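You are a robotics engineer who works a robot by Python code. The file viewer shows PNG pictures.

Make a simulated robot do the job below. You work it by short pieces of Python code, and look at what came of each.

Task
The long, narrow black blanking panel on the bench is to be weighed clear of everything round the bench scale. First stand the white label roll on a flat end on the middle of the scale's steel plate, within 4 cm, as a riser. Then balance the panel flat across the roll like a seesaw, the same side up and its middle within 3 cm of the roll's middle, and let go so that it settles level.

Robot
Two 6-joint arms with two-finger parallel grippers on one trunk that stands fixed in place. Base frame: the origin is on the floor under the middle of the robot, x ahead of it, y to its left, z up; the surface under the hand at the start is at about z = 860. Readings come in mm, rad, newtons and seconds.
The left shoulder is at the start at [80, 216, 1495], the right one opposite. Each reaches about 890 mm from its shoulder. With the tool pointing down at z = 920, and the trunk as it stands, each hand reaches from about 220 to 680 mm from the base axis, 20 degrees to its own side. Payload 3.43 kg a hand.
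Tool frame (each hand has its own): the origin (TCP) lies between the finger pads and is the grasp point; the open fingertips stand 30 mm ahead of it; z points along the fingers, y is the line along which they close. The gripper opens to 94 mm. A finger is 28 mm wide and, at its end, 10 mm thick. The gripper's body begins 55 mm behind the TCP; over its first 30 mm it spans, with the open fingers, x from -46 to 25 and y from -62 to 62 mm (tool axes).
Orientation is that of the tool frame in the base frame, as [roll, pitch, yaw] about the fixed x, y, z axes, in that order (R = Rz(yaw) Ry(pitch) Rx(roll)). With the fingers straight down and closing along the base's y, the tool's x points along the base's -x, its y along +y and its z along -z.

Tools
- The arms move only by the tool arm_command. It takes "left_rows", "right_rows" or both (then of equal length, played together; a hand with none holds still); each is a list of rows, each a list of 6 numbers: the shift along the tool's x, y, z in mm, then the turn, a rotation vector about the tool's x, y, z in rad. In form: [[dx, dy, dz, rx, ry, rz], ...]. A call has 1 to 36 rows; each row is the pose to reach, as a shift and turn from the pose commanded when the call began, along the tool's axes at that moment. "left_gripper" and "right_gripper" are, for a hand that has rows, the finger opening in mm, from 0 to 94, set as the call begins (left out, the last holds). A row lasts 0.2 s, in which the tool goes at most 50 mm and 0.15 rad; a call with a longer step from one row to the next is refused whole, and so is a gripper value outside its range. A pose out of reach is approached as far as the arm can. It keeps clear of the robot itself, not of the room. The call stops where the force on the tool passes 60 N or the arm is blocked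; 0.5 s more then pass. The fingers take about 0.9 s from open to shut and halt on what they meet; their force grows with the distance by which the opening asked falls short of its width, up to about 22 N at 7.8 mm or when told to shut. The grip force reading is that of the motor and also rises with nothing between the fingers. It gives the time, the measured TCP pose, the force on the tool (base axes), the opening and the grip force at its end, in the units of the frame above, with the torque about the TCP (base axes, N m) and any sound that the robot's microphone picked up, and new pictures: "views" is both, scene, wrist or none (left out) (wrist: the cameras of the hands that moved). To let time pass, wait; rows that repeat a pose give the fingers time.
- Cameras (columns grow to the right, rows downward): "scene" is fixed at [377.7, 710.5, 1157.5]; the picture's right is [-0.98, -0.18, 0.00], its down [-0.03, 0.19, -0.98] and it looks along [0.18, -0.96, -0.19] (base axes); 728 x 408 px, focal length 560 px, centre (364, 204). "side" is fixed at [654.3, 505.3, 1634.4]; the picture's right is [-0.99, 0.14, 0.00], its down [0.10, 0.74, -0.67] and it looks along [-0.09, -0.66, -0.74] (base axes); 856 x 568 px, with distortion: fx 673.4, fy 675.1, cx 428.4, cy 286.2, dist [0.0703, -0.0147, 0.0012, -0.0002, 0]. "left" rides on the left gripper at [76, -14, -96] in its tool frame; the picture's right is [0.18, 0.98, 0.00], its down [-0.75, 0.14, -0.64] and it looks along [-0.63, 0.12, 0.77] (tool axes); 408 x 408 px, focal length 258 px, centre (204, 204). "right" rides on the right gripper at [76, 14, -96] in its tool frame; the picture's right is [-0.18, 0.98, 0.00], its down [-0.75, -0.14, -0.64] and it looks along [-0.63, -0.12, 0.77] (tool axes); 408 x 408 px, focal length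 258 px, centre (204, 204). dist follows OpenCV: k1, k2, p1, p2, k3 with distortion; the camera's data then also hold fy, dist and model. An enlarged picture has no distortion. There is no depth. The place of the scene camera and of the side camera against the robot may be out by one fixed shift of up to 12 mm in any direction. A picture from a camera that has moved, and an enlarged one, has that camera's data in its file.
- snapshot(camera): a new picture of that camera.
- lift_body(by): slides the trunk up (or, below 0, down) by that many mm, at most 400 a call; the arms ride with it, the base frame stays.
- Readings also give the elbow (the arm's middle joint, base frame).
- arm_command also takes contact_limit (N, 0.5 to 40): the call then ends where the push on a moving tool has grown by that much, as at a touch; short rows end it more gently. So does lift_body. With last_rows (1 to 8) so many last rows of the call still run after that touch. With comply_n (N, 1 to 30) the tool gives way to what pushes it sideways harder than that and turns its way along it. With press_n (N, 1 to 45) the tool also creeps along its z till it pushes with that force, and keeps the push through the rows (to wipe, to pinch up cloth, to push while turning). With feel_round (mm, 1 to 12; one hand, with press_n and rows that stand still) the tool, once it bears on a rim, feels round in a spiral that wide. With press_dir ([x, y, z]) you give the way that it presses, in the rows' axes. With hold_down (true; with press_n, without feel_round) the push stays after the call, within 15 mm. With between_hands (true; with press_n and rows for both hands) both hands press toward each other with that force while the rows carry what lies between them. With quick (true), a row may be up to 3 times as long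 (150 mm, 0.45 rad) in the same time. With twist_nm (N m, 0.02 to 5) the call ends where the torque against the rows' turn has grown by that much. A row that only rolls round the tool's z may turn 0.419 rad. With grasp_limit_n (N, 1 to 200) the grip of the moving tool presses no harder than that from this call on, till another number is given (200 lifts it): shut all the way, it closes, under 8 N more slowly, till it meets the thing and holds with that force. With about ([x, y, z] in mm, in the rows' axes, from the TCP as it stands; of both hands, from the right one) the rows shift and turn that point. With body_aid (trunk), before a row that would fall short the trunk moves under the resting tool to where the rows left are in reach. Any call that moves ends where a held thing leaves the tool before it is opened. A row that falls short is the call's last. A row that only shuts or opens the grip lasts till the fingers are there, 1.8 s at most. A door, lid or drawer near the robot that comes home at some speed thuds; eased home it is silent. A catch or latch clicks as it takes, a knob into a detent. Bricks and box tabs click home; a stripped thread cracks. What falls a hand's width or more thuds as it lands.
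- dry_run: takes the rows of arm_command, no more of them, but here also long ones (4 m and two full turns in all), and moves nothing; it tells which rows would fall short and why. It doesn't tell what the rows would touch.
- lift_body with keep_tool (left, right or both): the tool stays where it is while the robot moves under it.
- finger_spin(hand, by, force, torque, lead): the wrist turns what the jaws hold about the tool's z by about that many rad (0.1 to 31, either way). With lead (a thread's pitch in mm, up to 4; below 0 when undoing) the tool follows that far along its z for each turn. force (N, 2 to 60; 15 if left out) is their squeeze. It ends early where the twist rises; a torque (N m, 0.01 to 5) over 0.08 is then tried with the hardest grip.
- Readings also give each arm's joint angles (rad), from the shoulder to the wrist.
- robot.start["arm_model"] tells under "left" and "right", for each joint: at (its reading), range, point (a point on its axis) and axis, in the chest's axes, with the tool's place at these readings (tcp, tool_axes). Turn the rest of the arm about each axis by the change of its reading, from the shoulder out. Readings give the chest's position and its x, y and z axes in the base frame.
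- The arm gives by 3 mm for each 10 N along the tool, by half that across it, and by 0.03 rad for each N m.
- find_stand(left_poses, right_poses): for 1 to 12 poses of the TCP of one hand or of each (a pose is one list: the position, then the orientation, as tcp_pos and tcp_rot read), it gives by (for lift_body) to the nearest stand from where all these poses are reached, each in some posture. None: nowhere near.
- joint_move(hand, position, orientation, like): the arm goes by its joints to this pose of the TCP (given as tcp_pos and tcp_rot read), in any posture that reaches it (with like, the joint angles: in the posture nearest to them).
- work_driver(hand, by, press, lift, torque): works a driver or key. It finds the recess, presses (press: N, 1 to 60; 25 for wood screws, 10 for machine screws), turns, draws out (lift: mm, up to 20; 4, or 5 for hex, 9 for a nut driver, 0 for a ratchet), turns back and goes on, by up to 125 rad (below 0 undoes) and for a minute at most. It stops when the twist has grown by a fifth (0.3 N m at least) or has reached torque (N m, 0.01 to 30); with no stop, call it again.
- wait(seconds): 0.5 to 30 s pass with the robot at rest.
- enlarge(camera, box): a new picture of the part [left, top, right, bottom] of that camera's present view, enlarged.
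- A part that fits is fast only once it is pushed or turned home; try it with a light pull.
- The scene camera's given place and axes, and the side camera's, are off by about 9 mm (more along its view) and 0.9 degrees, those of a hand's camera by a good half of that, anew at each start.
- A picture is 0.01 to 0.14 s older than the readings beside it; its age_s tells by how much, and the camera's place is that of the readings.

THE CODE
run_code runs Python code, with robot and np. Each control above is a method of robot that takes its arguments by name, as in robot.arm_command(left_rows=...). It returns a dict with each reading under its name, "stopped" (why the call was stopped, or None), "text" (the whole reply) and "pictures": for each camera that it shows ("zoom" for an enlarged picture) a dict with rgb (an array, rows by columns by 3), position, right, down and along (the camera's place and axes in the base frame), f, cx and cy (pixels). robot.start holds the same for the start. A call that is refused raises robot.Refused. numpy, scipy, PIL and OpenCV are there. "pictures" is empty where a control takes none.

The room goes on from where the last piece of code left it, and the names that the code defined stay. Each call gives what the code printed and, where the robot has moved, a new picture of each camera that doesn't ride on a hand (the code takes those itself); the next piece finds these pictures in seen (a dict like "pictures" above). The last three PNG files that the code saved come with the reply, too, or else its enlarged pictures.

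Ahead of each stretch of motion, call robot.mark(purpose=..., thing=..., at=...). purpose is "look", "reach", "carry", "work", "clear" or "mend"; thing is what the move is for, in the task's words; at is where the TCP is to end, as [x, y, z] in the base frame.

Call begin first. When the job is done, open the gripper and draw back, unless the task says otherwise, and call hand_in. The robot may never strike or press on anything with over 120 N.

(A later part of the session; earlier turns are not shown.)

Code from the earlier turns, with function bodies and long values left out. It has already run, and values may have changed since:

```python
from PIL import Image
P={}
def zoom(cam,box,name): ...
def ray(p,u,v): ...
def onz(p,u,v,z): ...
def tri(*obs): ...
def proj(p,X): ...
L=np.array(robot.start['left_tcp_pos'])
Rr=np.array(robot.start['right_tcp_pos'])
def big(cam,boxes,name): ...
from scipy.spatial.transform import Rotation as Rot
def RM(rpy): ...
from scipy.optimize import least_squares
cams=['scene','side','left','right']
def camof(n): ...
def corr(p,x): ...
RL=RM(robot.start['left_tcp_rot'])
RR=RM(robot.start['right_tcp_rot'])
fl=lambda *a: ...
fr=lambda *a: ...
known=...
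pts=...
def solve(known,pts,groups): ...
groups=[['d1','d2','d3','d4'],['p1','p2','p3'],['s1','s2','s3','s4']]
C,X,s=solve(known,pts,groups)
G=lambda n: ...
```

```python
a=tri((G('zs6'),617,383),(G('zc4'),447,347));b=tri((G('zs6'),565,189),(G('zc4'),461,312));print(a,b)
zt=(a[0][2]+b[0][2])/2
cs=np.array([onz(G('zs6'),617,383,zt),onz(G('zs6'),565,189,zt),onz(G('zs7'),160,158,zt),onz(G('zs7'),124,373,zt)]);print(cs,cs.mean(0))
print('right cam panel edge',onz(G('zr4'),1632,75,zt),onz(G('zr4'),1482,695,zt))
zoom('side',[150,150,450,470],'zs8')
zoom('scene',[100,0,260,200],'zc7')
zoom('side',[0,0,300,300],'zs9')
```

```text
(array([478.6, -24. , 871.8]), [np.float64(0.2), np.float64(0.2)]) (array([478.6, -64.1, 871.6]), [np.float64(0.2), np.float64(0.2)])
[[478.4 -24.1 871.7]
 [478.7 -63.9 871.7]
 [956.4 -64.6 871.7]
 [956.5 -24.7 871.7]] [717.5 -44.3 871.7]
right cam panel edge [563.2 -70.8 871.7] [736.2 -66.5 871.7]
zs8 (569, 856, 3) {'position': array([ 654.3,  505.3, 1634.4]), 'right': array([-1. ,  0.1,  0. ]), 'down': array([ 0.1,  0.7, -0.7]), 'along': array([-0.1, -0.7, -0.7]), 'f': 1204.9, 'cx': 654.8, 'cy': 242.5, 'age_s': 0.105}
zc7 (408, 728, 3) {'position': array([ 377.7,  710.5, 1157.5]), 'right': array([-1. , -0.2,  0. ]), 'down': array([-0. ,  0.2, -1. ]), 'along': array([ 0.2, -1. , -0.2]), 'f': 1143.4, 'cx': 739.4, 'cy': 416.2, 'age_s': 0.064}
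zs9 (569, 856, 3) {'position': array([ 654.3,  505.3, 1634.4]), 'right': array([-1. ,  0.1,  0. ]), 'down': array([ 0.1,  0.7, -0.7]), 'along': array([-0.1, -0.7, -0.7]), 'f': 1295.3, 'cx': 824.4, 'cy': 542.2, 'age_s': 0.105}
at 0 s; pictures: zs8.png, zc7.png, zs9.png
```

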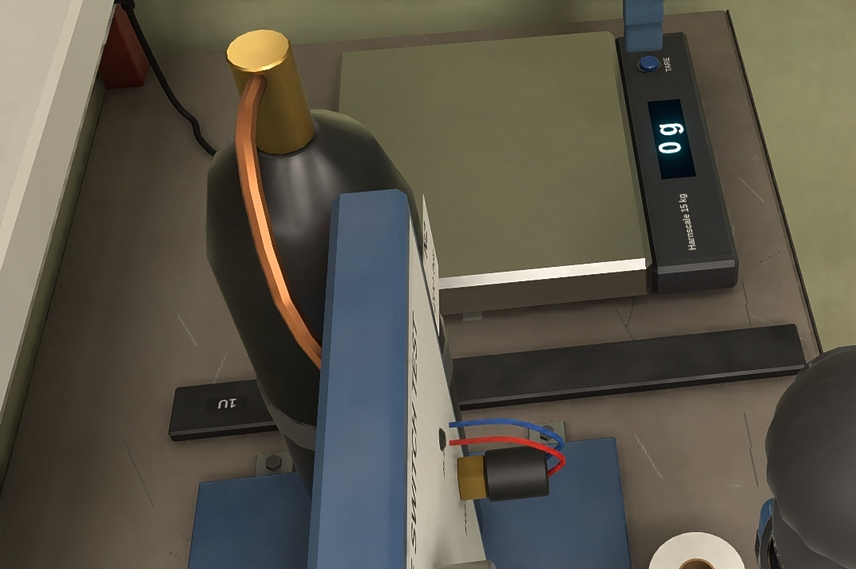

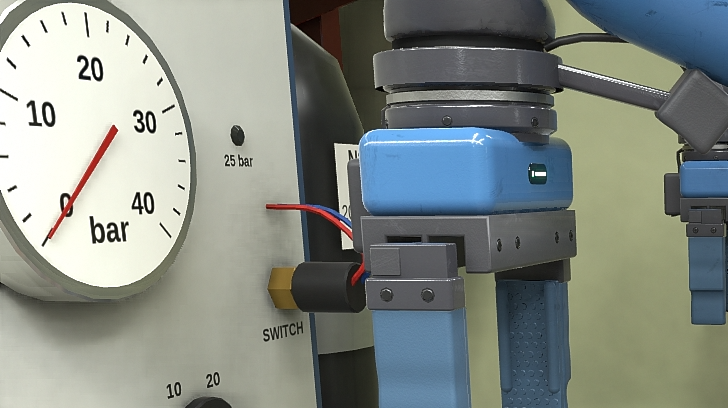

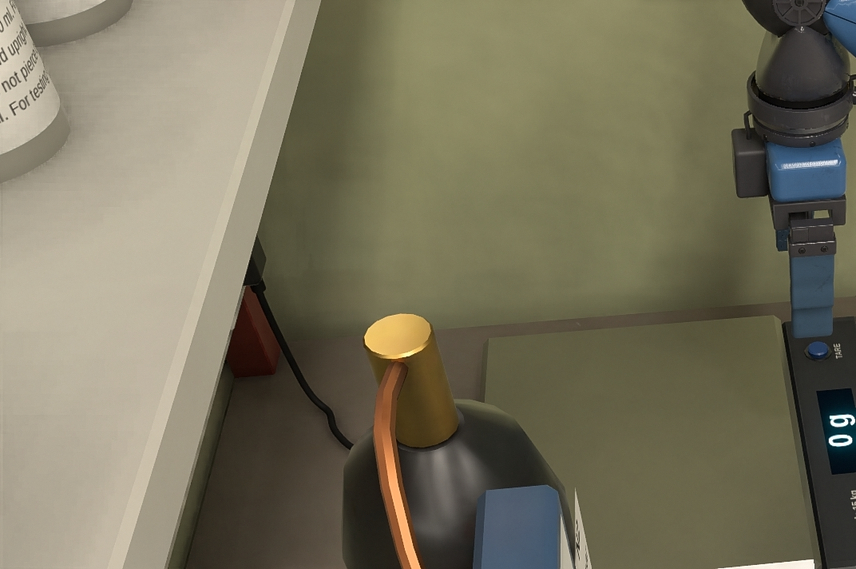

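```python
print('25bar lamp',tri((G('zs8'),443,439),(G('zc7'),238,135)))
print('red wire root',tri((G('zs8'),450,443),(G('zc7'),267,207)))
print('switch nut',tri((G('zs8'),472,479),(G('zc7'),284,288)))
print('switch end',tri((G('zs8'),548,473),(G('zc7'),358,287)))
print('wire tip',tri((G('zs8'),565,460),(G('zc7'),372,255)))
print('base corners',onz(G('zs8'),616,437,872),onz(G('zs8'),199,482,872))
print('bolt tabs',onz(G('zs8'),564,422,864),onz(G('zs8'),257,454,864))
print('rig panel foot',onz(G('zc1'),91,297,872))
print('bottle foot',onz(G('zc1'),144,240,872),onz(G('zc1'),92,268,872))
print('rig top corner at x', [onz(G('zs8'),405,192,z) for z in (1250,1300,1350)])
print('brass top', [onz(G('zs8'),258,49,z) for z in (1250,1300,1350)])
print('post',onz(G('zs9'),275,375,860),onz(G('zs9'),235,378,860),onz(G('zs9'),188,568,860))
print('cable',onz(G('zs9'),350,447,863),onz(G('zs9'),332,420,863))
print('wall',onz(G('zs9'),470,327,860),onz(G('zs1'),665,30,860))
for z in (1300,1350,1400,1450):print('shelf',onz(G('zs9'),300,0,z),onz(G('zs9'),140,568,z))
print('gauge',tri((G('side'),341,520),(G('scene'),45,70)))
pi=np.pi
poses=[[589.6,152.6,895,pi,0,pi],[715.4,-259.2,945,pi,0,pi],[717.5,-44.3,892,pi,0,pi],[715.4,-259.2,1020,pi,0,pi]]
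print(robot.find_stand(right_poses=poses))
```

```text
25bar lamp (array([ 718.2,  208.3, 1179. ]), [np.float64(1.0), np.float64(1.0)])
red wire root (array([ 719.2,  188.4, 1144.5]), [np.float64(0.9), np.float64(0.9)])
switch nut (array([ 714.4,  185.4, 1103.9]), [np.float64(2.0), np.float64(2.0)])
switch end (array([ 675.1,  185.8, 1104.2]), [np.float64(0.2), np.float64(0.2)])
wire tip (array([ 665.3,  188.8, 1120.3]), [np.float64(0.5), np.float64(0.5)])
base corners [629.7  22.6 872. ] [930.2  21.5 872. ]
bolt tabs [666.7  -0.6 864. ] [893.4  -2.  864. ]
rig panel foot [723.6 149.5 872. ]
bottle foot [735.5  56.2 872. ] [746.2 107.8 872. ]
rig top corner at x [array([ 723.6,  124.1, 1250. ]), array([ 715.3,  173.5, 1300. ]), array([ 707.,  223., 1350.])]
brass top [array([ 796.5,   15.9, 1250. ]), array([ 778.7,   79.5, 1300. ]), array([ 760.9,  143.1, 1350. ])]
post [1040.2 -436.7  860. ] [1075.2 -437.2  860. ] [1073.3 -211.6  860. ]
cable [ 961.5 -330.2  863. ] [ 980.8 -366.3  863. ]
wall [ 869.7 -482.3  860. ] [ 466.7 -480.6  860. ]
shelf [ 856.8 -215.8 1300. ] [ 854.   193.1 1300. ]
shelf [ 827.2 -107.7 1350. ] [ 824.9  239.7 1350. ]
shelf [ 797.7    0.3 1400. ] [ 795.7  286.2 1400. ]
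shelf [ 768.1  108.3 1450. ] [ 766.5  332.7 1450. ]
gauge (array([ 704.1,  312.4, 1173.3]), [np.float64(9.3), np.float64(9.3)])
{'stopped': None, 'text': 'by: None', 'by': None, 'pictures': {}}
at 0 s; pictures: scene, side
```

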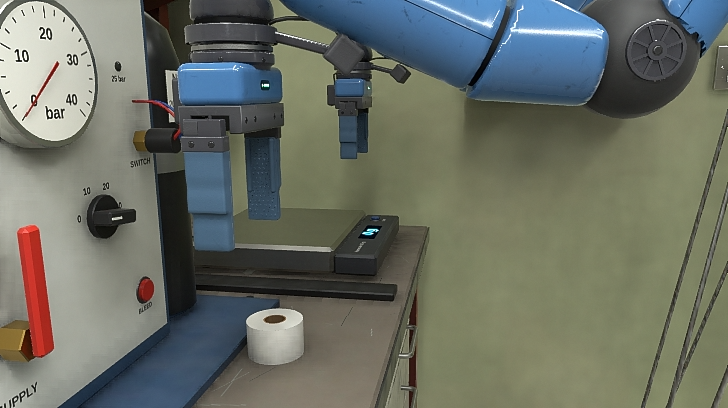

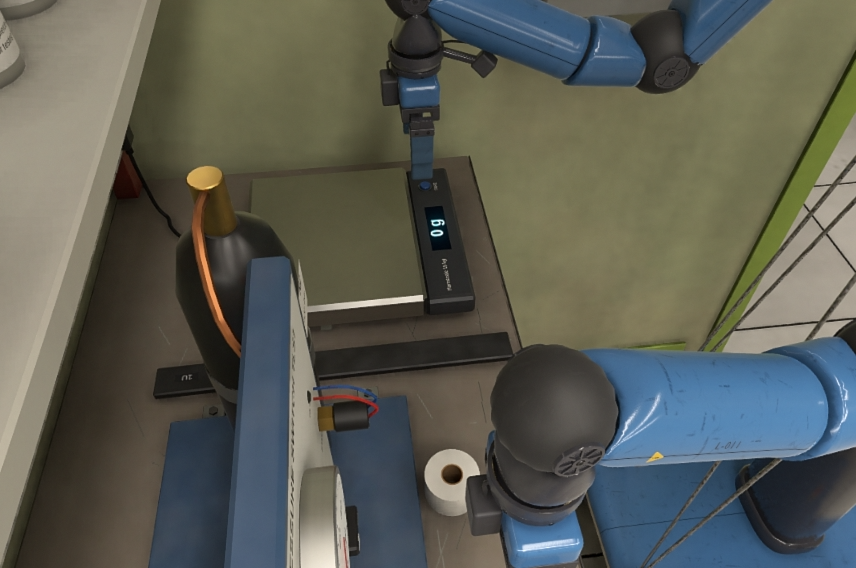

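```python
AM=robot.start['arm_model'];CH=np.array(robot.start['chest position'])
def fk(h,q,dz=0):
    m=AM[h];R=np.eye(3);t=np.zeros(3);pts_=[]
    for i in range(7):
        ax=np.array(m['axis'][i]);p=np.array(m['point'][i])
        pts_.append(R@p+t+CH+[0,0,dz])
        if np.linalg.norm(ax)<.5: continue
        Ri=Rot.from_rotvec(ax/np.linalg.norm(ax)*(q[i]-m['at'][i])).as_matrix()
        t=t+R@(p-Ri@p);R=R@Ri
    return R@m['tcp']+t+CH+[0,0,dz],R@np.array(m['tool_axes']).T,np.array(pts_)
idx=[0,1,3,4,5,6]
def ik(h,p,R,dz=0,q0=None):
    m=AM[h];q0=np.array(m['at'] if q0 is None else q0,float);rg=np.array(m['range'])[idx]
    def f(x):
        q=np.zeros(7);q[idx]=x;a,b,_=fk(h,q,dz)
        return np.r_[a-p,200*Rot.from_matrix(b@R.T).as_rotvec()]
    s=least_squares(f,np.clip(q0[idx],rg[:,0]+1e-3,rg[:,1]-1e-3),bounds=(rg[:,0],rg[:,1]))
    q=np.zeros(7);q[idx]=s.x;return q,np.linalg.norm(s.fun)
R0=RM([pi,0,pi])
def ori(yaw=0,tilt=0): # tilt>0: fingers point forward
    return Rot.from_euler('z',yaw,degrees=True).as_matrix()@Rot.from_euler('y',-tilt,degrees=True).as_matrix()@R0
def rpy(R): return list(Rot.from_matrix(R).as_euler('xyz'))
np.set_printoptions(precision=2,suppress=True)
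for p in poses:
    print(p[:3],robot.find_stand(right_poses=[p])['by'],[robot.find_stand(right_poses=[p[:3]+rpy(ori(0,t))])['by'] for t in (10,20,30,45)])
    for dz in (-100,-150,-200,-250,-300):
        q,e=ik('right',np.array(p[:3]),R0,dz);print('  ',dz,q,round(e,1),fk('right',q,dz)[2][3])
```

```text
[589.6, 152.6, 895] -300.0 [-300.0, -400.0, -400.0, -300.0]
   -100 [-0.63  1.03  0.    0.22  0.   -1.22  0.63] 7.7 [ 347.16  -23.03 1239.32]
   -150 [-0.63  0.94  0.    0.55  0.   -1.49  0.63] 0.0 [ 335.63  -31.4  1162.27]
   -200 [-0.63  0.91  0.    0.77  0.   -1.68  0.63] 0.0 [ 330.68  -35.   1102.14]
   -250 [-0.63  0.92  0.    0.9   0.   -1.82  0.63] 0.0 [ 333.05  -33.29 1056.87]
   -300 [-0.63  0.97  0.    0.98  0.   -1.94  0.63] 0.0 [ 339.    -28.98 1019.6 ]
[715.4, -259.2, 945] -300.0 [-300.0, -300.0, -300.0, -200.0]
   -100 [ 0.07  1.03  0.    0.38 -0.   -1.4  -0.07] 0.0 [ 409.16 -238.44 1239.57]
   -150 [ 0.07  0.95  0.    0.68 -0.   -1.64 -0.07] 0.0 [ 396.77 -237.61 1165.65]
   -200 [ 0.07  0.96  0.    0.83 -0.   -1.79 -0.07] 0.0 [ 398.   -237.69 1117.85]
   -250 [ 0.07  1.    0.    0.91 -0.   -1.91 -0.07] 0.0 [ 404.23 -238.11 1079.53]
   -300 [ 0.07  1.05  0.    0.95 -0.   -2.01 -0.07] 0.8 [ 413.34 -238.73 1048.75]
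[717.5, -44.3, 892] None [-400.0, -400.0, -400.0, -300.0]
   -100 [-0.26  1.03  0.    0.22 -0.   -1.15  0.26] 29.6 [ 399.16 -130.2  1240.96]
   -150 [-0.26  1.1   0.    0.22 -0.   -1.27  0.26] 15.1 [ 409.05 -127.53 1215.06]
   -200 [-0.26  1.18  0.    0.22 -0.   -1.38  0.26] 3.4 [ 417.32 -125.3  1190.1 ]
   -250 [-0.26  1.11  0.    0.52  0.   -1.63  0.26] 0.0 [ 409.33 -127.46 1115.82]
   -300 [-0.26  1.11  0.    0.67  0.   -1.78  0.26] 0.0 [ 410.08 -127.26 1067.87]
[715.4, -259.2, 1020] -200.0 [-200.0, -300.0, -200.0, -100.0]
   -100 [ 0.07  0.95  0.    0.77 -0.   -1.72 -0.07] 0.0 [ 396.53 -237.59 1215.24]
   -150 [ 0.07  0.98  0.    0.88 -0.   -1.85 -0.07] 0.0 [ 400.68 -237.87 1172.74]
   -200 [ 0.07  1.02  0.    0.94 -0.   -1.96 -0.07] 0.0 [ 408.42 -238.4  1138.01]
   -250 [ 0.07  1.12  0.    0.89 -0.   -2.01 -0.07] 10.2 [ 421.97 -239.31 1120.24]
   -300 [ 0.07  1.29  0.    0.69 -0.   -2.01 -0.07] 23.4 [ 438.21 -240.41 1130.15]
at 0 s; pictures: scene, side
```

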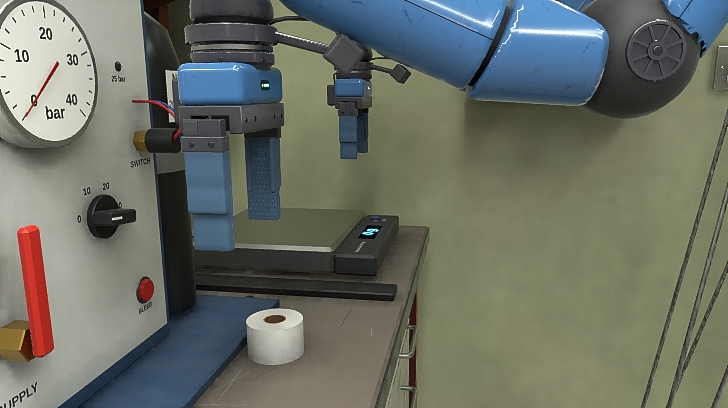

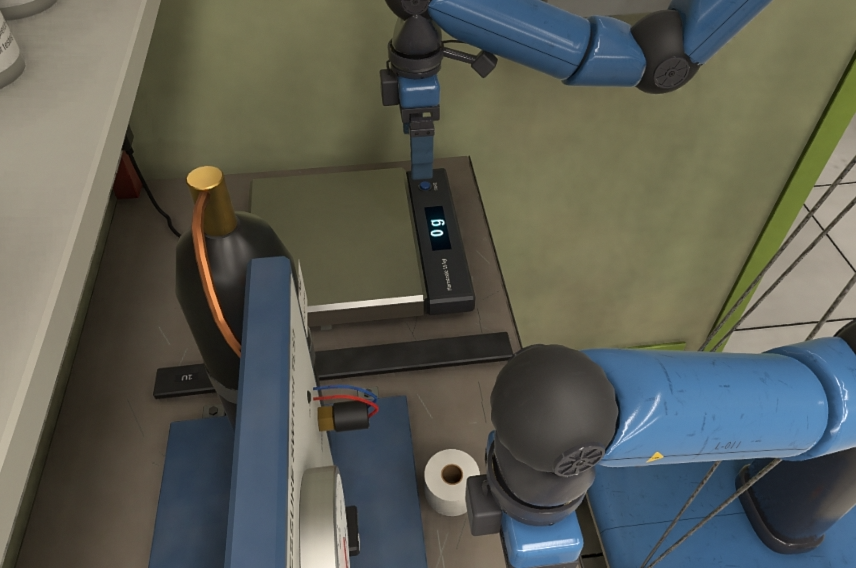

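```python
zoom('side',[556,120,856,568],'zs10')
zoom('scene',[500,0,728,408],'zc8')
print('lever',tri((G('scene'),43,355),(G('left'),248,235)))
def plane(p,a,b):
    o,d1=ray(p,*a);_,d2=ray(p,*b);n=np.cross(d1,d2);return o,n/np.linalg.norm(n)
for sa in [((715,160),(645,408)),((728,195),(672,408)),((728,262),(672,408)),((728,365),(715,408))]:
    o,n=plane(G('scene'),*sa)
    for sb in [((856,162),(642,568)),((856,203),(715,350)),((856,268),(652,568))]:
        out=[]
        for uv in sb:
            o2,d=ray(G('side'),*uv);out.append((o2+d*((o-o2)@n)/(d@n)).round())
        print(sa,sb,out)
```

```text
zs10 (569, 856, 3) {'position': array([ 654.3,  505.3, 1634.4]), 'right': array([-0.99,  0.14,  0.  ]), 'down': array([ 0.1 ,  0.74, -0.67]), 'along': array([-0.09, -0.66, -0.74]), 'f': 866.6, 'cx': 304.2, 'cy': 212.1, 'age_s': 0.105}
zc8 (408, 728, 3) {'position': array([ 377.7,  710.5, 1157.5]), 'right': array([-0.98, -0.18,  0.  ]), 'down': array([-0.03,  0.19, -0.98]), 'along': array([ 0.18, -0.96, -0.19]), 'f': 560.5, 'cx': 364.0, 'cy': 204.0, 'age_s': 0.064}
lever (array([691.6, 379. , 958.9]), [np.float64(0.3), np.float64(0.3)])
((715, 160), (645, 408)) ((856, 162), (642, 568)) [array([  43., -113., 1085.]), array([245., 133., 425.])]
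((715, 160), (645, 408)) ((856, 203), (715, 350)) [array([  70.,  -54., 1072.]), array([ 104., -104.,  709.])]
((715, 160), (645, 408)) ((856, 268), (652, 568)) [array([ 108.,   30., 1053.]), array([245., 149., 472.])]
((728, 195), (672, 408)) ((856, 162), (642, 568)) [array([   3., -153., 1050.]), array([208., 100., 317.])]
((728, 195), (672, 408)) ((856, 203), (715, 350)) [array([  34.,  -88., 1038.]), array([  54., -158.,  627.])]
((728, 195), (672, 408)) ((856, 268), (652, 568)) [array([  77.,    4., 1020.]), array([209., 119., 373.])]
((728, 262), (672, 408)) ((856, 162), (642, 568)) [array([ -51., -207., 1002.]), array([247., 135., 431.])]
((728, 262), (672, 408)) ((856, 203), (715, 350)) [array([ -11., -131.,  996.]), array([  57., -155.,  632.])]
((728, 262), (672, 408)) ((856, 268), (652, 568)) [array([ 44., -24., 986.]), array([245., 150., 472.])]
((728, 365), (715, 408)) ((856, 162), (642, 568)) [array([-107., -263.,  952.]), array([171.,  67., 210.])]
((728, 365), (715, 408)) ((856, 203), (715, 350)) [array([ -62., -179.,  947.]), array([ -37., -257.,  476.])]
((728, 365), (715, 408)) ((856, 268), (652, 568)) [array([ -0., -62., 940.]), array([173.,  89., 272.])]
at 0 s; pictures: zs10.png, zc8.png
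```

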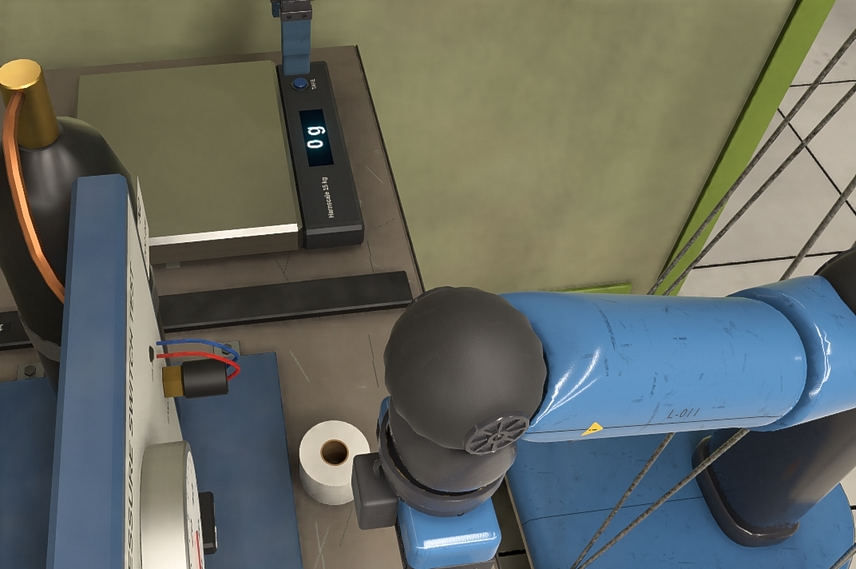

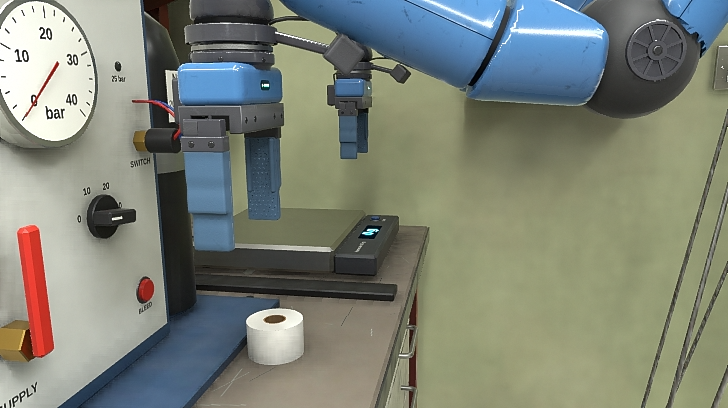

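```python
from scipy.interpolate import CubicSpline, PchipInterpolator
from scipy.spatial.transform import Slerp
CMD={'left':(L.copy(),R0.copy()),'right':(Rr.copy(),R0.copy())}
def bez(ctrl,t):
    c=[np.array(x,float) for x in ctrl]
    while len(c)>1:c=[(1-t)*a+t*b for a,b in zip(c,c[1:])]
    return c[0]
def prof(n):
    t=np.linspace(0,1,401);v=np.minimum(1,np.minimum(t,1-t)/.28)+.06;s=np.r_[0,np.cumsum((v[1:]+v[:-1])/2)];s/=s[-1]
    return np.interp(np.arange(1,n+1)/n,t,s)
def path(h,ctrl,R1,n,start=None):
    p0,Ra=start or CMD[h]
    D=np.array([bez([p0]+list(ctrl),t) for t in np.linspace(0,1,300)])
    l=np.r_[0,np.cumsum(np.linalg.norm(np.diff(D,axis=0),axis=1))];l/=l[-1]
    S=Slerp([0,1],Rot.from_matrix([Ra,R1]))
    return [(np.array([np.interp(s,l,D[:,i]) for i in range(3)]),S(min(s,1)).as_matrix()) for s in prof(n)]
def rows(h,ps):
    p0,Ra=CMD[h]
    return [[float(v) for v in np.r_[Ra.T@(p-p0),Rot.from_matrix(Ra.T@R).as_rotvec()]] for p,R in ps]
def chk(h,ps,dz):
    q=None
    for p,R in ps:
        q,e=ik(h,p,R,dz,q);print(p.round(),q,round(e,1),'elbow',fk(h,q,dz)[2][3].round())
def show(r,h='right'):
    for k in ['stopped','time_s',h+'_tcp_pos',h+'_tcp_rot',h+'_force',h+'_ft_torque',h+'_finger_gap',h+'_finger_force',h+'_joint angles','chest position']:print(k,r.get(k))
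    for k in r:
        if 'sound' in k or 'heard' in k:print(k,r[k])
TILT=8;RT=ori(0,TILT)
pr=path('right',[[582,0,1080],[578,145,1200]],RT,14)
pl=path('left',[[385,385,1140]],ori(28,26),14)
chk('right',pr,0);chk('left',pl,0)
print('work poses')
chk('right',[(np.array(p,float),RT) for p in [[588,152.6,898],[592,120,960],[620,0,985],[650,-80,985],[713,-259,985],[713,-259,946],[713,-259,1005],[713,-44,1000],[713,-44,893]]],-240)
print(robot.dry_run(left_rows=rows('left',pl),right_rows=rows('right',pr))['text'])
```

```text
[ 579. -259. 1069.] [ 0.09  0.46  0.    1.51  0.   -1.96 -0.09] 0.0 elbow [ 273. -233. 1186.]
[ 580. -242. 1070.] [ 0.05  0.45  0.    1.52  0.   -1.96 -0.05] 0.0 elbow [ 271. -226. 1185.]
[ 580. -214. 1072.] [-0.01  0.45  0.    1.53 -0.   -1.96  0.01] 0.0 elbow [ 270. -215. 1184.]
[ 580. -175. 1076.] [-0.08  0.45  0.    1.55 -0.   -1.96  0.08] 0.0 elbow [ 270. -201. 1185.]
[ 580. -133. 1082.] [-0.17  0.46  0.    1.54 -0.01 -1.96  0.16] 0.0 elbow [ 272. -184. 1187.]
[ 580.  -91. 1091.] [-0.25  0.48  0.    1.53 -0.02 -1.96  0.24] 0.0 elbow [ 276. -166. 1192.]
[ 580.  -50. 1101.] [-0.33  0.52  0.    1.51 -0.02 -1.96  0.32] 0.0 elbow [ 281. -148. 1199.]
[ 580.   -9. 1114.] [-0.41  0.56  0.    1.47 -0.04 -1.96  0.39] 0.0 elbow [ 287. -128. 1209.]
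[ 580.   30. 1130.] [-0.48  0.62  0.    1.43 -0.05 -1.96  0.46] 0.0 elbow [ 294. -106. 1221.]
[ 580.   69. 1149.] [-0.54  0.68  0.    1.38 -0.06 -1.96  0.51] 0.0 elbow [ 301.  -84. 1237.]
[ 579.  102. 1168.] [-0.59  0.75  0.    1.32 -0.07 -1.96  0.56] 0.0 elbow [ 307.  -64. 1254.]
[ 579.  125. 1184.] [-0.63  0.8   0.    1.27 -0.08 -1.96  0.59] 0.0 elbow [ 311.  -49. 1268.]
[ 578.  139. 1195.] [-0.65  0.83  0.    1.24 -0.09 -1.96  0.61] 0.0 elbow [ 314.  -40. 1278.]
[ 578.  145. 1200.] [-0.66  0.84  0.    1.23 -0.09 -1.96  0.62] 0.0 elbow [ 315.  -36. 1283.]
[ 558.  301. 1071.] [ 0.18  0.41  0.    1.59 -0.   -1.99 -0.17] 0.0 elbow [ 256.  247. 1178.]
[ 550.  304. 1073.] [ 0.19  0.39  0.    1.63 -0.   -1.99 -0.16] 0.0 elbow [ 248.  247. 1174.]
[ 539.  310. 1078.] [ 0.2   0.35  0.    1.71 -0.   -2.   -0.15] 0.0 elbow [ 236.  247. 1168.]
[ 524.  317. 1084.] [ 0.22  0.3   0.    1.8  -0.01 -2.   -0.13] 0.0 elbow [ 220.  247. 1160.]
[ 507.  326. 1091.] [ 0.25  0.25  0.    1.89 -0.01 -2.   -0.11] 0.0 elbow [ 202.  246. 1153.]
[ 490.  334. 1098.] [ 0.28  0.2   0.    1.98 -0.01 -2.   -0.09] 0.0 elbow [ 184.  244. 1147.]
[ 473.  342. 1105.] [ 0.31  0.15  0.    2.07 -0.01 -1.99 -0.07] 0.0 elbow [ 167.  242. 1142.]
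[ 456.  350. 1112.] [ 0.34  0.1   0.    2.15 -0.01 -1.98 -0.06] 0.0 elbow [ 150.  239. 1139.]
[ 439.  359. 1118.] [ 0.38  0.05  0.    2.22 -0.01 -1.96 -0.05] 0.0 elbow [ 133.  236. 1136.]
[ 422.  367. 1125.] [ 0.42  0.01  0.    2.29 -0.01 -1.94 -0.04] 0.0 elbow [ 117.  231. 1133.]
[ 406.  375. 1131.] [ 0.45 -0.03  0.    2.35 -0.   -1.92 -0.03] 0.0 elbow [ 103.  226. 1132.]
[ 395.  380. 1136.] [ 0.49 -0.06  0.    2.39  0.01 -1.9  -0.02] 0.0 elbow [  93.  221. 1131.]
[ 388.  384. 1139.] [ 0.51 -0.08  0.    2.42  0.01 -1.89 -0.02] 0.0 elbow [  87.  218. 1131.]
[ 385.  385. 1140.] [ 0.52 -0.09  0.    2.43  0.01 -1.88 -0.02] 0.0 elbow [  84.  217. 1131.]
work poses
[588. 153. 898.] [-0.66  0.82  0.    1.06 -0.09 -1.78  0.63] 0.0 elbow [ 311.  -38. 1037.]
[592. 120. 960.] [-0.61  0.83  0.    1.25 -0.09 -1.97  0.57] 0.0 elbow [ 321.  -49. 1040.]
[620.   0. 985.] [-0.4   0.75  0.    1.45 -0.07 -2.01  0.37] 21.1 elbow [ 334. -109. 1016.]
[650. -80. 985.] [-0.25  0.77  0.    1.44 -0.04 -2.01  0.23] 17.9 elbow [ 350. -148. 1020.]
[ 713. -259.  985.] [ 0.07  0.92  0.    1.16  0.01 -1.94 -0.07] 0.0 elbow [ 390. -238. 1065.]
[ 713. -259.  946.] [ 0.07  0.87  0.    1.13  0.01 -1.86 -0.07] 0.0 elbow [ 381. -237. 1050.]
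[ 713. -259. 1005.] [ 0.07  0.94  0.    1.18  0.01 -1.98 -0.07] 0.0 elbow [ 395. -238. 1073.]
[ 713.  -44. 1000.] [-0.28  1.01  0.    1.02 -0.04 -1.9   0.26] 0.0 elbow [ 395. -127. 1095.]
[713. -44. 893.] [-0.28  0.91  0.    0.87 -0.04 -1.65  0.27] 0.0 elbow [ 379. -131. 1064.]
every row is in reach
at 0 s; pictures: scene, side
```

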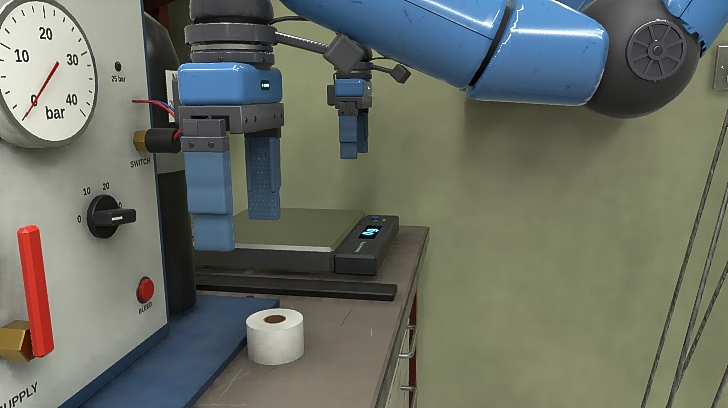

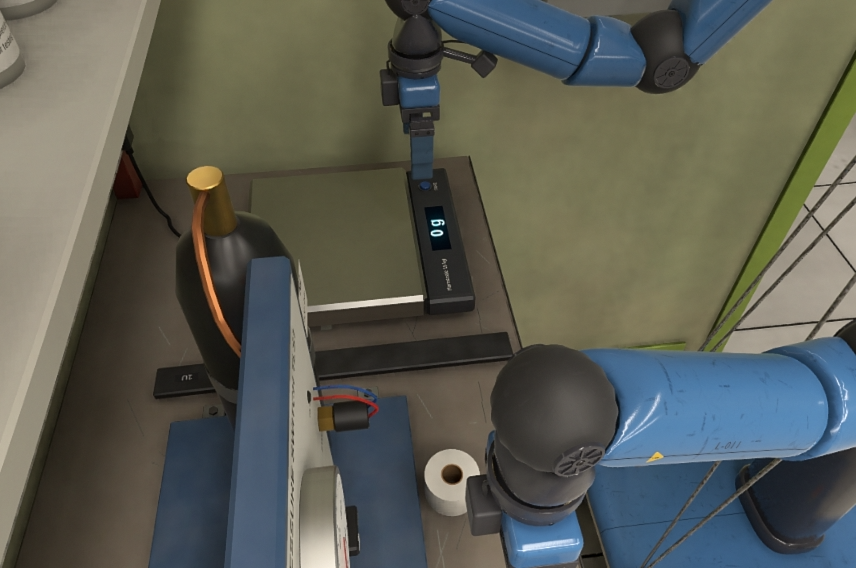

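```python
chk('right',[(np.array(p,float),RT) for p in [[588,152.6,898],[592,120,960],[620,0,975],[650,-80,980],[713,-259,985],[713,-259,946],[713,-259,1020],[713,-44,1000],[713,-44,893]]],-200)
pr=path('right',[[582,0,1075],[578,148,1160]],RT,14)
pl=path('left',[[395,385,1120]],ori(27,24),14)
def go(right=None,left=None,**kw):
    a={}
    if right:a['right_rows']=rows('right',right)
    if left:a['left_rows']=rows('left',left)
    r=robot.arm_command(**a,**kw)
    for h,ps in(('right',right),('left',left)):
        if ps: CMD[h]=ps[-1] if not r['stopped'] else (np.array(r[h+'_tcp_pos']),ps[-1][1])
    return r
t=robot.dry_run(left_rows=rows('left',pl),right_rows=rows('right',pr))['text'];print(t)
if t.startswith('every'):
    robot.mark(purpose='reach',thing='white label roll',at=[588,152.6,898])
    r=go(pr,pl,views='wrist');show(r);show(r,'left')
    P['zr5']=r['pictures']['right'];Image.fromarray(np.hstack([r['pictures']['left']['rgb'],r['pictures']['right']['rgb']])).resize((1632,816),Image.LANCZOS).save('hands.png')
```

```text
[588. 153. 898.] [-0.66  0.8   0.    0.98 -0.09 -1.67  0.64] 0.0 elbow [ 307.  -42. 1070.]
[592. 120. 960.] [-0.61  0.79  0.    1.2  -0.08 -1.88  0.58] 0.0 elbow [ 313.  -54. 1067.]
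[620.   0. 975.] [-0.4   0.71  0.    1.41 -0.06 -1.99  0.37] 0.0 elbow [ 324. -113. 1045.]
[650. -80. 980.] [-0.25  0.72  0.    1.4  -0.04 -1.99  0.23] 0.0 elbow [ 340. -151. 1048.]
[ 713. -259.  985.] [ 0.07  0.87  0.    1.13  0.01 -1.86 -0.07] 0.0 elbow [ 381. -237. 1090.]
[ 713. -259.  946.] [ 0.07  0.83  0.    1.07  0.01 -1.77 -0.07] 0.0 elbow [ 373. -237. 1079.]
[ 713. -259. 1020.] [ 0.07  0.91  0.    1.16  0.01 -1.93 -0.07] 0.0 elbow [ 389. -238. 1103.]
[ 713.  -44. 1000.] [-0.28  0.97  0.    0.98 -0.04 -1.82  0.27] 0.0 elbow [ 388. -129. 1120.]
[713. -44. 893.] [-0.28  0.91  0.    0.76 -0.04 -1.54  0.28] 0.0 elbow [ 377. -132. 1101.]
every row is in reach
stopped None
time_s 3.2
right_tcp_pos [577.4, 147.4, 1160.2]
right_tcp_rot [-3.137, 0.139, 3.14]
right_force [0.0, -0.8, -0.1]
right_ft_torque [-0.02, 0.0, -0.03]
right_finger_gap 94.1
right_finger_force 0.1
right_joint angles [-0.658, 0.81, 0.0, 1.171, -0.089, -1.873, 0.627]
chest position [0.9, -0.3, 1495.2]
stopped None
time_s 3.2
left_tcp_pos [394.2, 385.1, 1119.3]
left_tcp_rot [-3.139, 0.412, -2.666]
left_force [0.1, -0.4, -0.3]
left_ft_torque [0.01, 0.0, 0.0]
left_finger_gap 94.1
left_finger_force 0.1
left_joint angles [0.503, -0.079, 0.0, 2.351, 0.014, -1.859, -0.021]
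chest position [0.9, -0.3, 1495.2]
at 3 s; pictures: scene, side, hands.png
```

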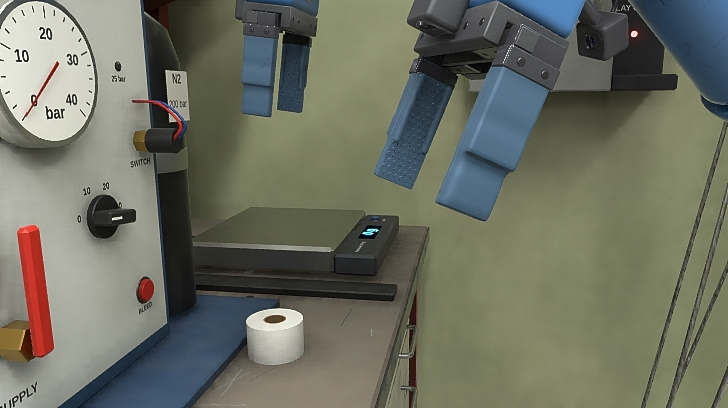

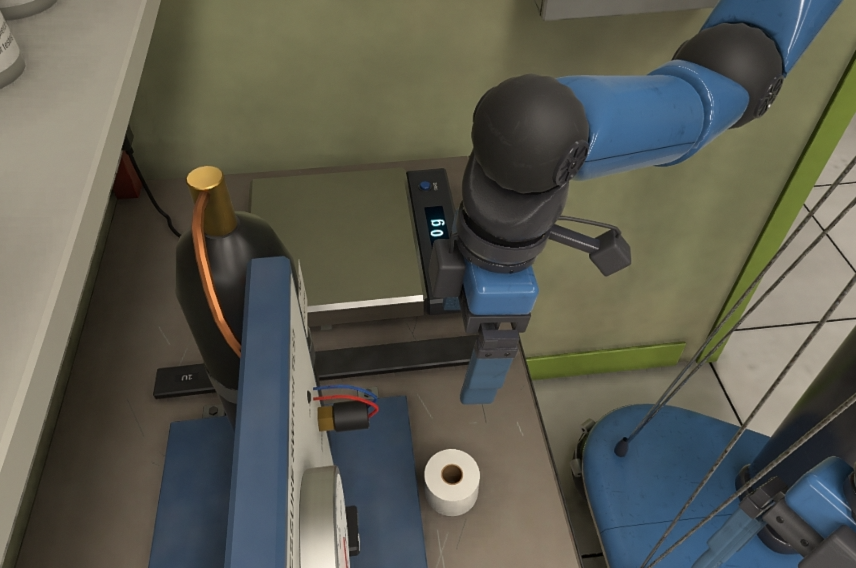

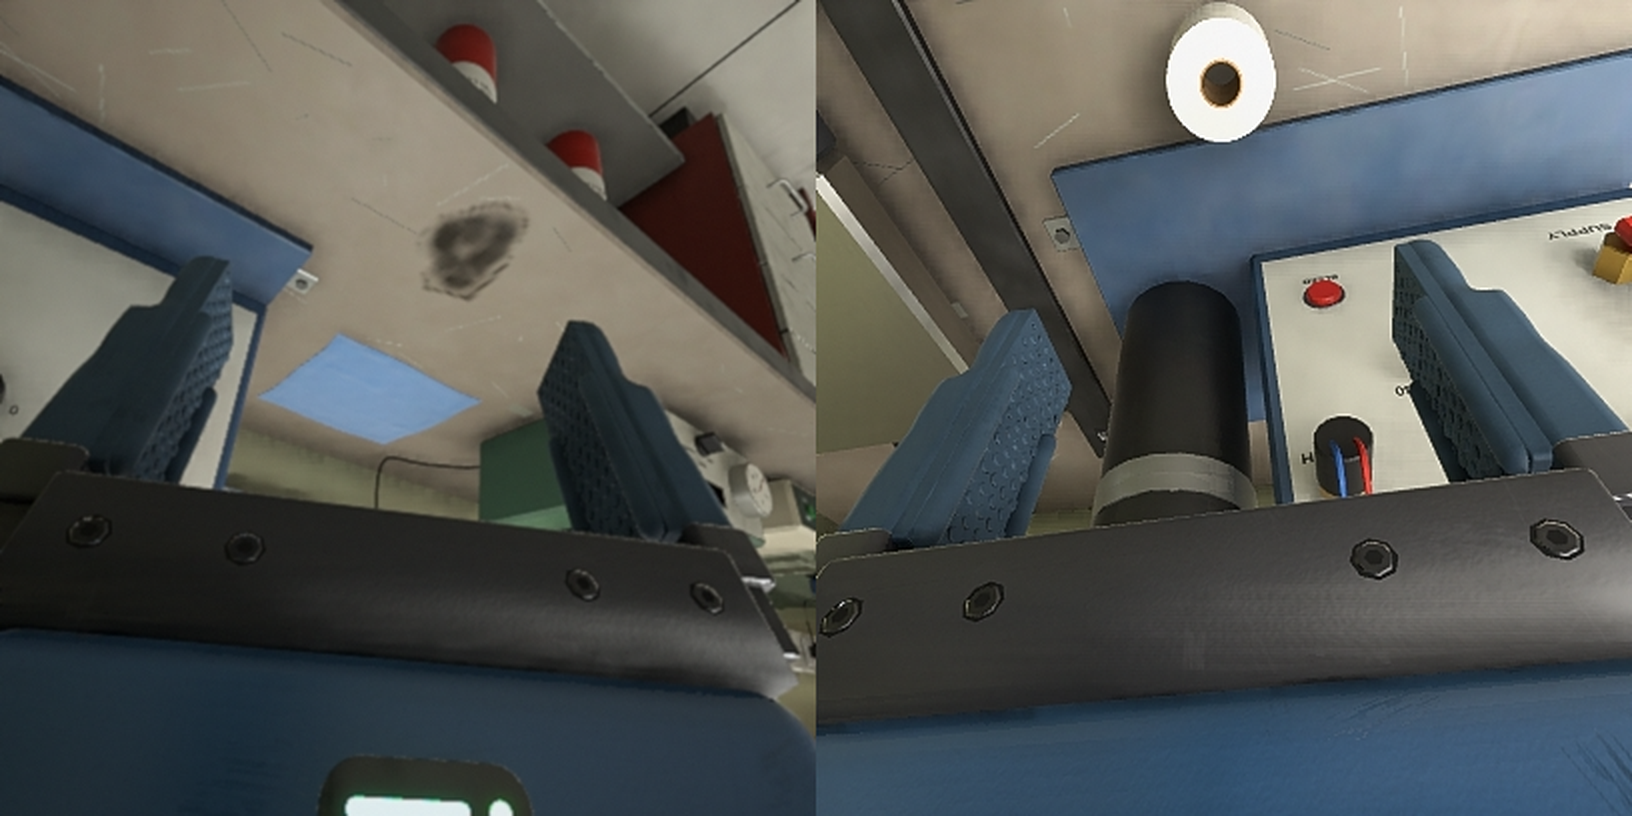

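```python
g=G('zr5')
print('roll',onz(g,(1220-816)/2,84/2,899.7))
# bottle tangent lines (plan view)
Ls=[(g,(1130-816)/2,310/2,1),(g,(1102-816)/2,475/2,1),(g,(1241-816)/2,330/2,-1),(g,(1252-816)/2,475/2,-1),(G('scene'),195,290,1),(G('zs8'),240,335,-1)]
A=[];b=[]
for p,u,v,sg in Ls:
    o,d=ray(p,u,v);d=d[:2]/np.linalg.norm(d[:2]);n=np.array([-d[1],d[0]])*sg
    A.append([n[0],n[1],-1]);b.append(n@o[:2])
sol=np.linalg.lstsq(np.array(A),np.array(b),rcond=None)[0];print('bottle',sol,np.array(A)@sol-b)
zoom('scene',[440,0,728,160],'zc9');zoom('side',[500,0,760,100],'zs11')
```

```text
roll [590.52 151.47 899.7 ]
bottle [779.12  84.16  50.41] [-0.45  0.24 -0.32  0.19  0.22  0.13]
zc9 (408, 728, 3) {'position': array([ 377.7,  710.5, 1157.5]), 'right': array([-0.98, -0.18,  0.  ]), 'down': array([-0.03,  0.19, -0.98]), 'along': array([ 0.18, -0.96, -0.19]), 'f': 1416.8, 'cx': -192.1, 'cy': 515.7, 'age_s': 0.06}
zs11 (569, 856, 3) {'position': array([ 654.3,  505.3, 1634.4]), 'right': array([-0.99,  0.14,  0.  ]), 'down': array([ 0.1 ,  0.74, -0.67]), 'along': array([-0.09, -0.66, -0.74]), 'f': 2264.5, 'cx': -238.1, 'cy': 957.3, 'age_s': 0.1}
at 3 s; pictures: zc9.png, zs11.png
```

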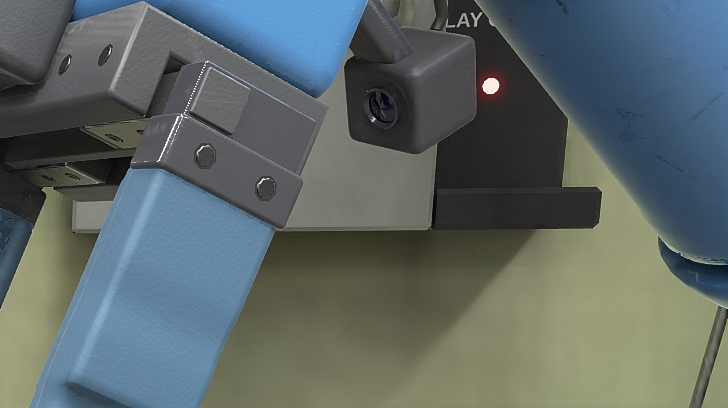

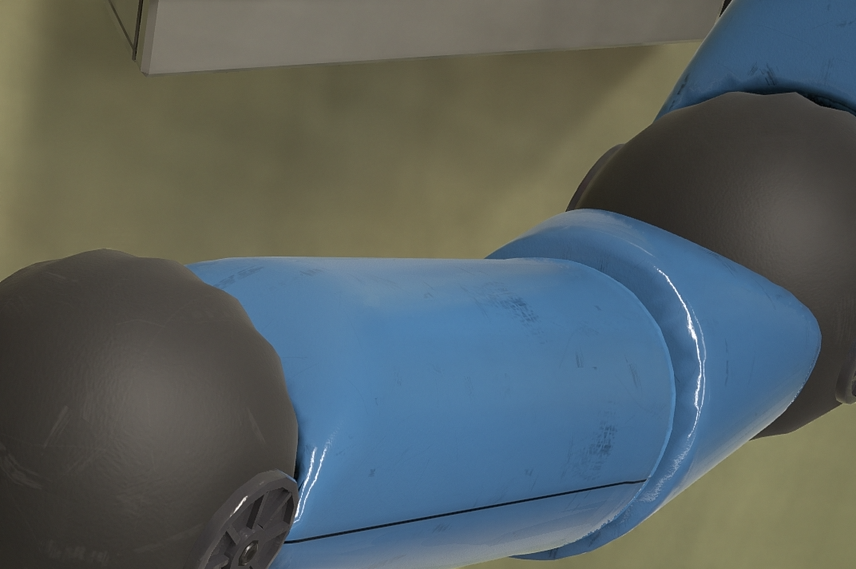

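```python
w=tri((G('zc9'),75,232),(G('zs11'),148,74));print('wall box corner',w)
if w[0][1]<-360:
    r=robot.lift_body(by=-200);show(r);show(r,'left')
    dzz=r['chest position'][2]-1495.2
    for h in CMD: CMD[h]=(CMD[h][0]+[0,0,dzz],CMD[h][1])
    P['zr6']=robot.snapshot(camera='right')['pictures']['right']
    Image.fromarray(P['zr6']['rgb']).resize((816,816),Image.LANCZOS).save('hand.png')
    print(2*proj(G('zr6'),X['roll']))
```

```text
wall box corner (array([ 377.9, -403.9, 1149.6]), [np.float64(1.0), np.float64(1.0)])
stopped None
time_s 6.3
right_tcp_pos [578.3, 147.4, 962.4]
right_tcp_rot [-3.138, 0.139, 3.14]
right_force [-0.4, 0.3, 0.4]
right_ft_torque [-0.01, 0.0, 0.0]
right_finger_gap 94.1
right_finger_force 0.1
right_joint angles [-0.656, 0.81, 0.0, 1.171, -0.089, -1.873, 0.627]
chest position [-0.8, -1.5, 1294.6]
stopped None
time_s 6.3
left_tcp_pos [395.1, 383.3, 920.7]
left_tcp_rot [-3.139, 0.414, -2.666]
left_force [0.1, -0.2, 0.5]
left_ft_torque [-0.01, 0.0, 0.03]
left_finger_gap 94.1
left_finger_force 0.0
left_joint angles [0.499, -0.077, 0.0, 2.349, 0.012, -1.861, -0.019]
chest position [-0.8, -1.5, 1294.6]
[421.42 277.31]
at 6 s; pictures: scene, side, hand.png
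```

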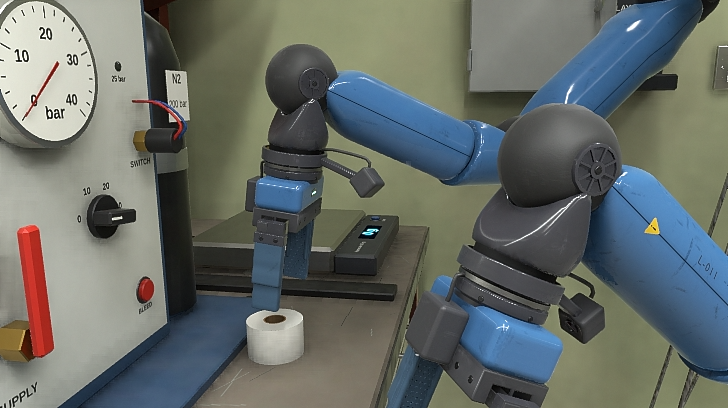

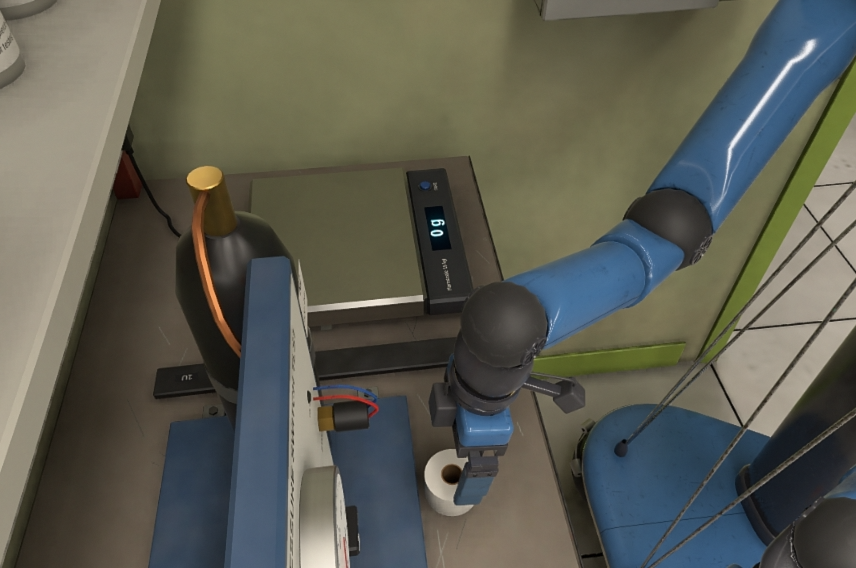

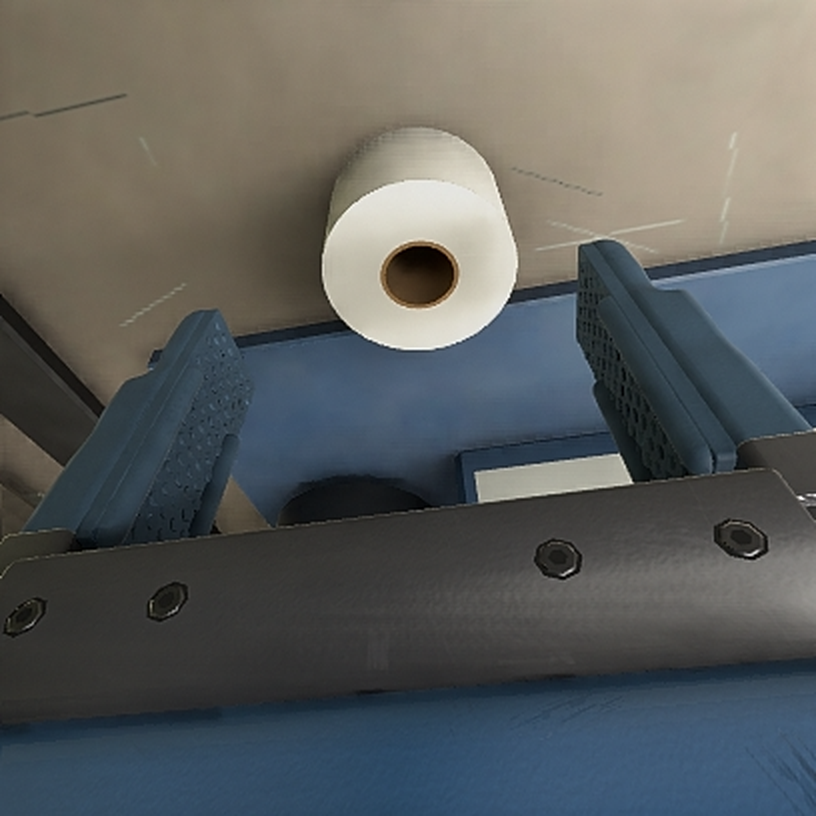

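```python
CMD['right']=(np.array([578,147.7,960.5]),RT)
ps=path('right',[[586,152,940],[587.5,152.2,897]],RT,6)
r=go(ps);show(r)
F_empty=np.array(r['right_force']);T_empty=np.array(r['right_ft_torque'])
if not r['stopped']:
    r=go([CMD['right']],right_gripper=0,views='wrist');show(r)
    P['zr7']=r['pictures']['right'];Image.fromarray(P['zr7']['rgb']).resize((816,816),Image.LANCZOS).save('hand.png')
    zoom('scene',[190,270,370,380],'zc10')
```

```text
stopped None
time_s 8.0
right_tcp_pos [586.6, 150.5, 895.7]
right_tcp_rot [-3.137, 0.139, 3.14]
right_force [0.4, 0.3, -0.5]
right_ft_torque [-0.01, -0.03, -0.03]
right_finger_gap 94.1
right_finger_force 0.0
right_joint angles [-0.653, 0.799, 0.0, 0.984, -0.086, -1.677, 0.641]
chest position [-0.6, -1.4, 1294.6]
stopped None
time_s 9.4
right_tcp_pos [586.4, 150.5, 896.0]
right_tcp_rot [-3.139, 0.144, 3.14]
right_force [0.2, -0.1, 0.1]
right_ft_torque [-0.03, 0.02, -0.01]
right_finger_gap 65.4
right_finger_force 22.1
right_joint angles [-0.654, 0.794, 0.0, 0.995, -0.087, -1.676, 0.641]
chest position [-0.7, -1.4, 1294.6]
zc10 (408, 728, 3) {'position': array([ 377.7,  710.5, 1157.5]), 'right': array([-0.98, -0.18,  0.  ]), 'down': array([-0.03,  0.19, -0.98]), 'along': array([ 0.18, -0.96, -0.19]), 'f': 2078.9, 'cx': 675.6, 'cy': -244.8, 'age_s': 0.109}
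at 9 s; pictures: scene, side, hand.png, zc10.png
```

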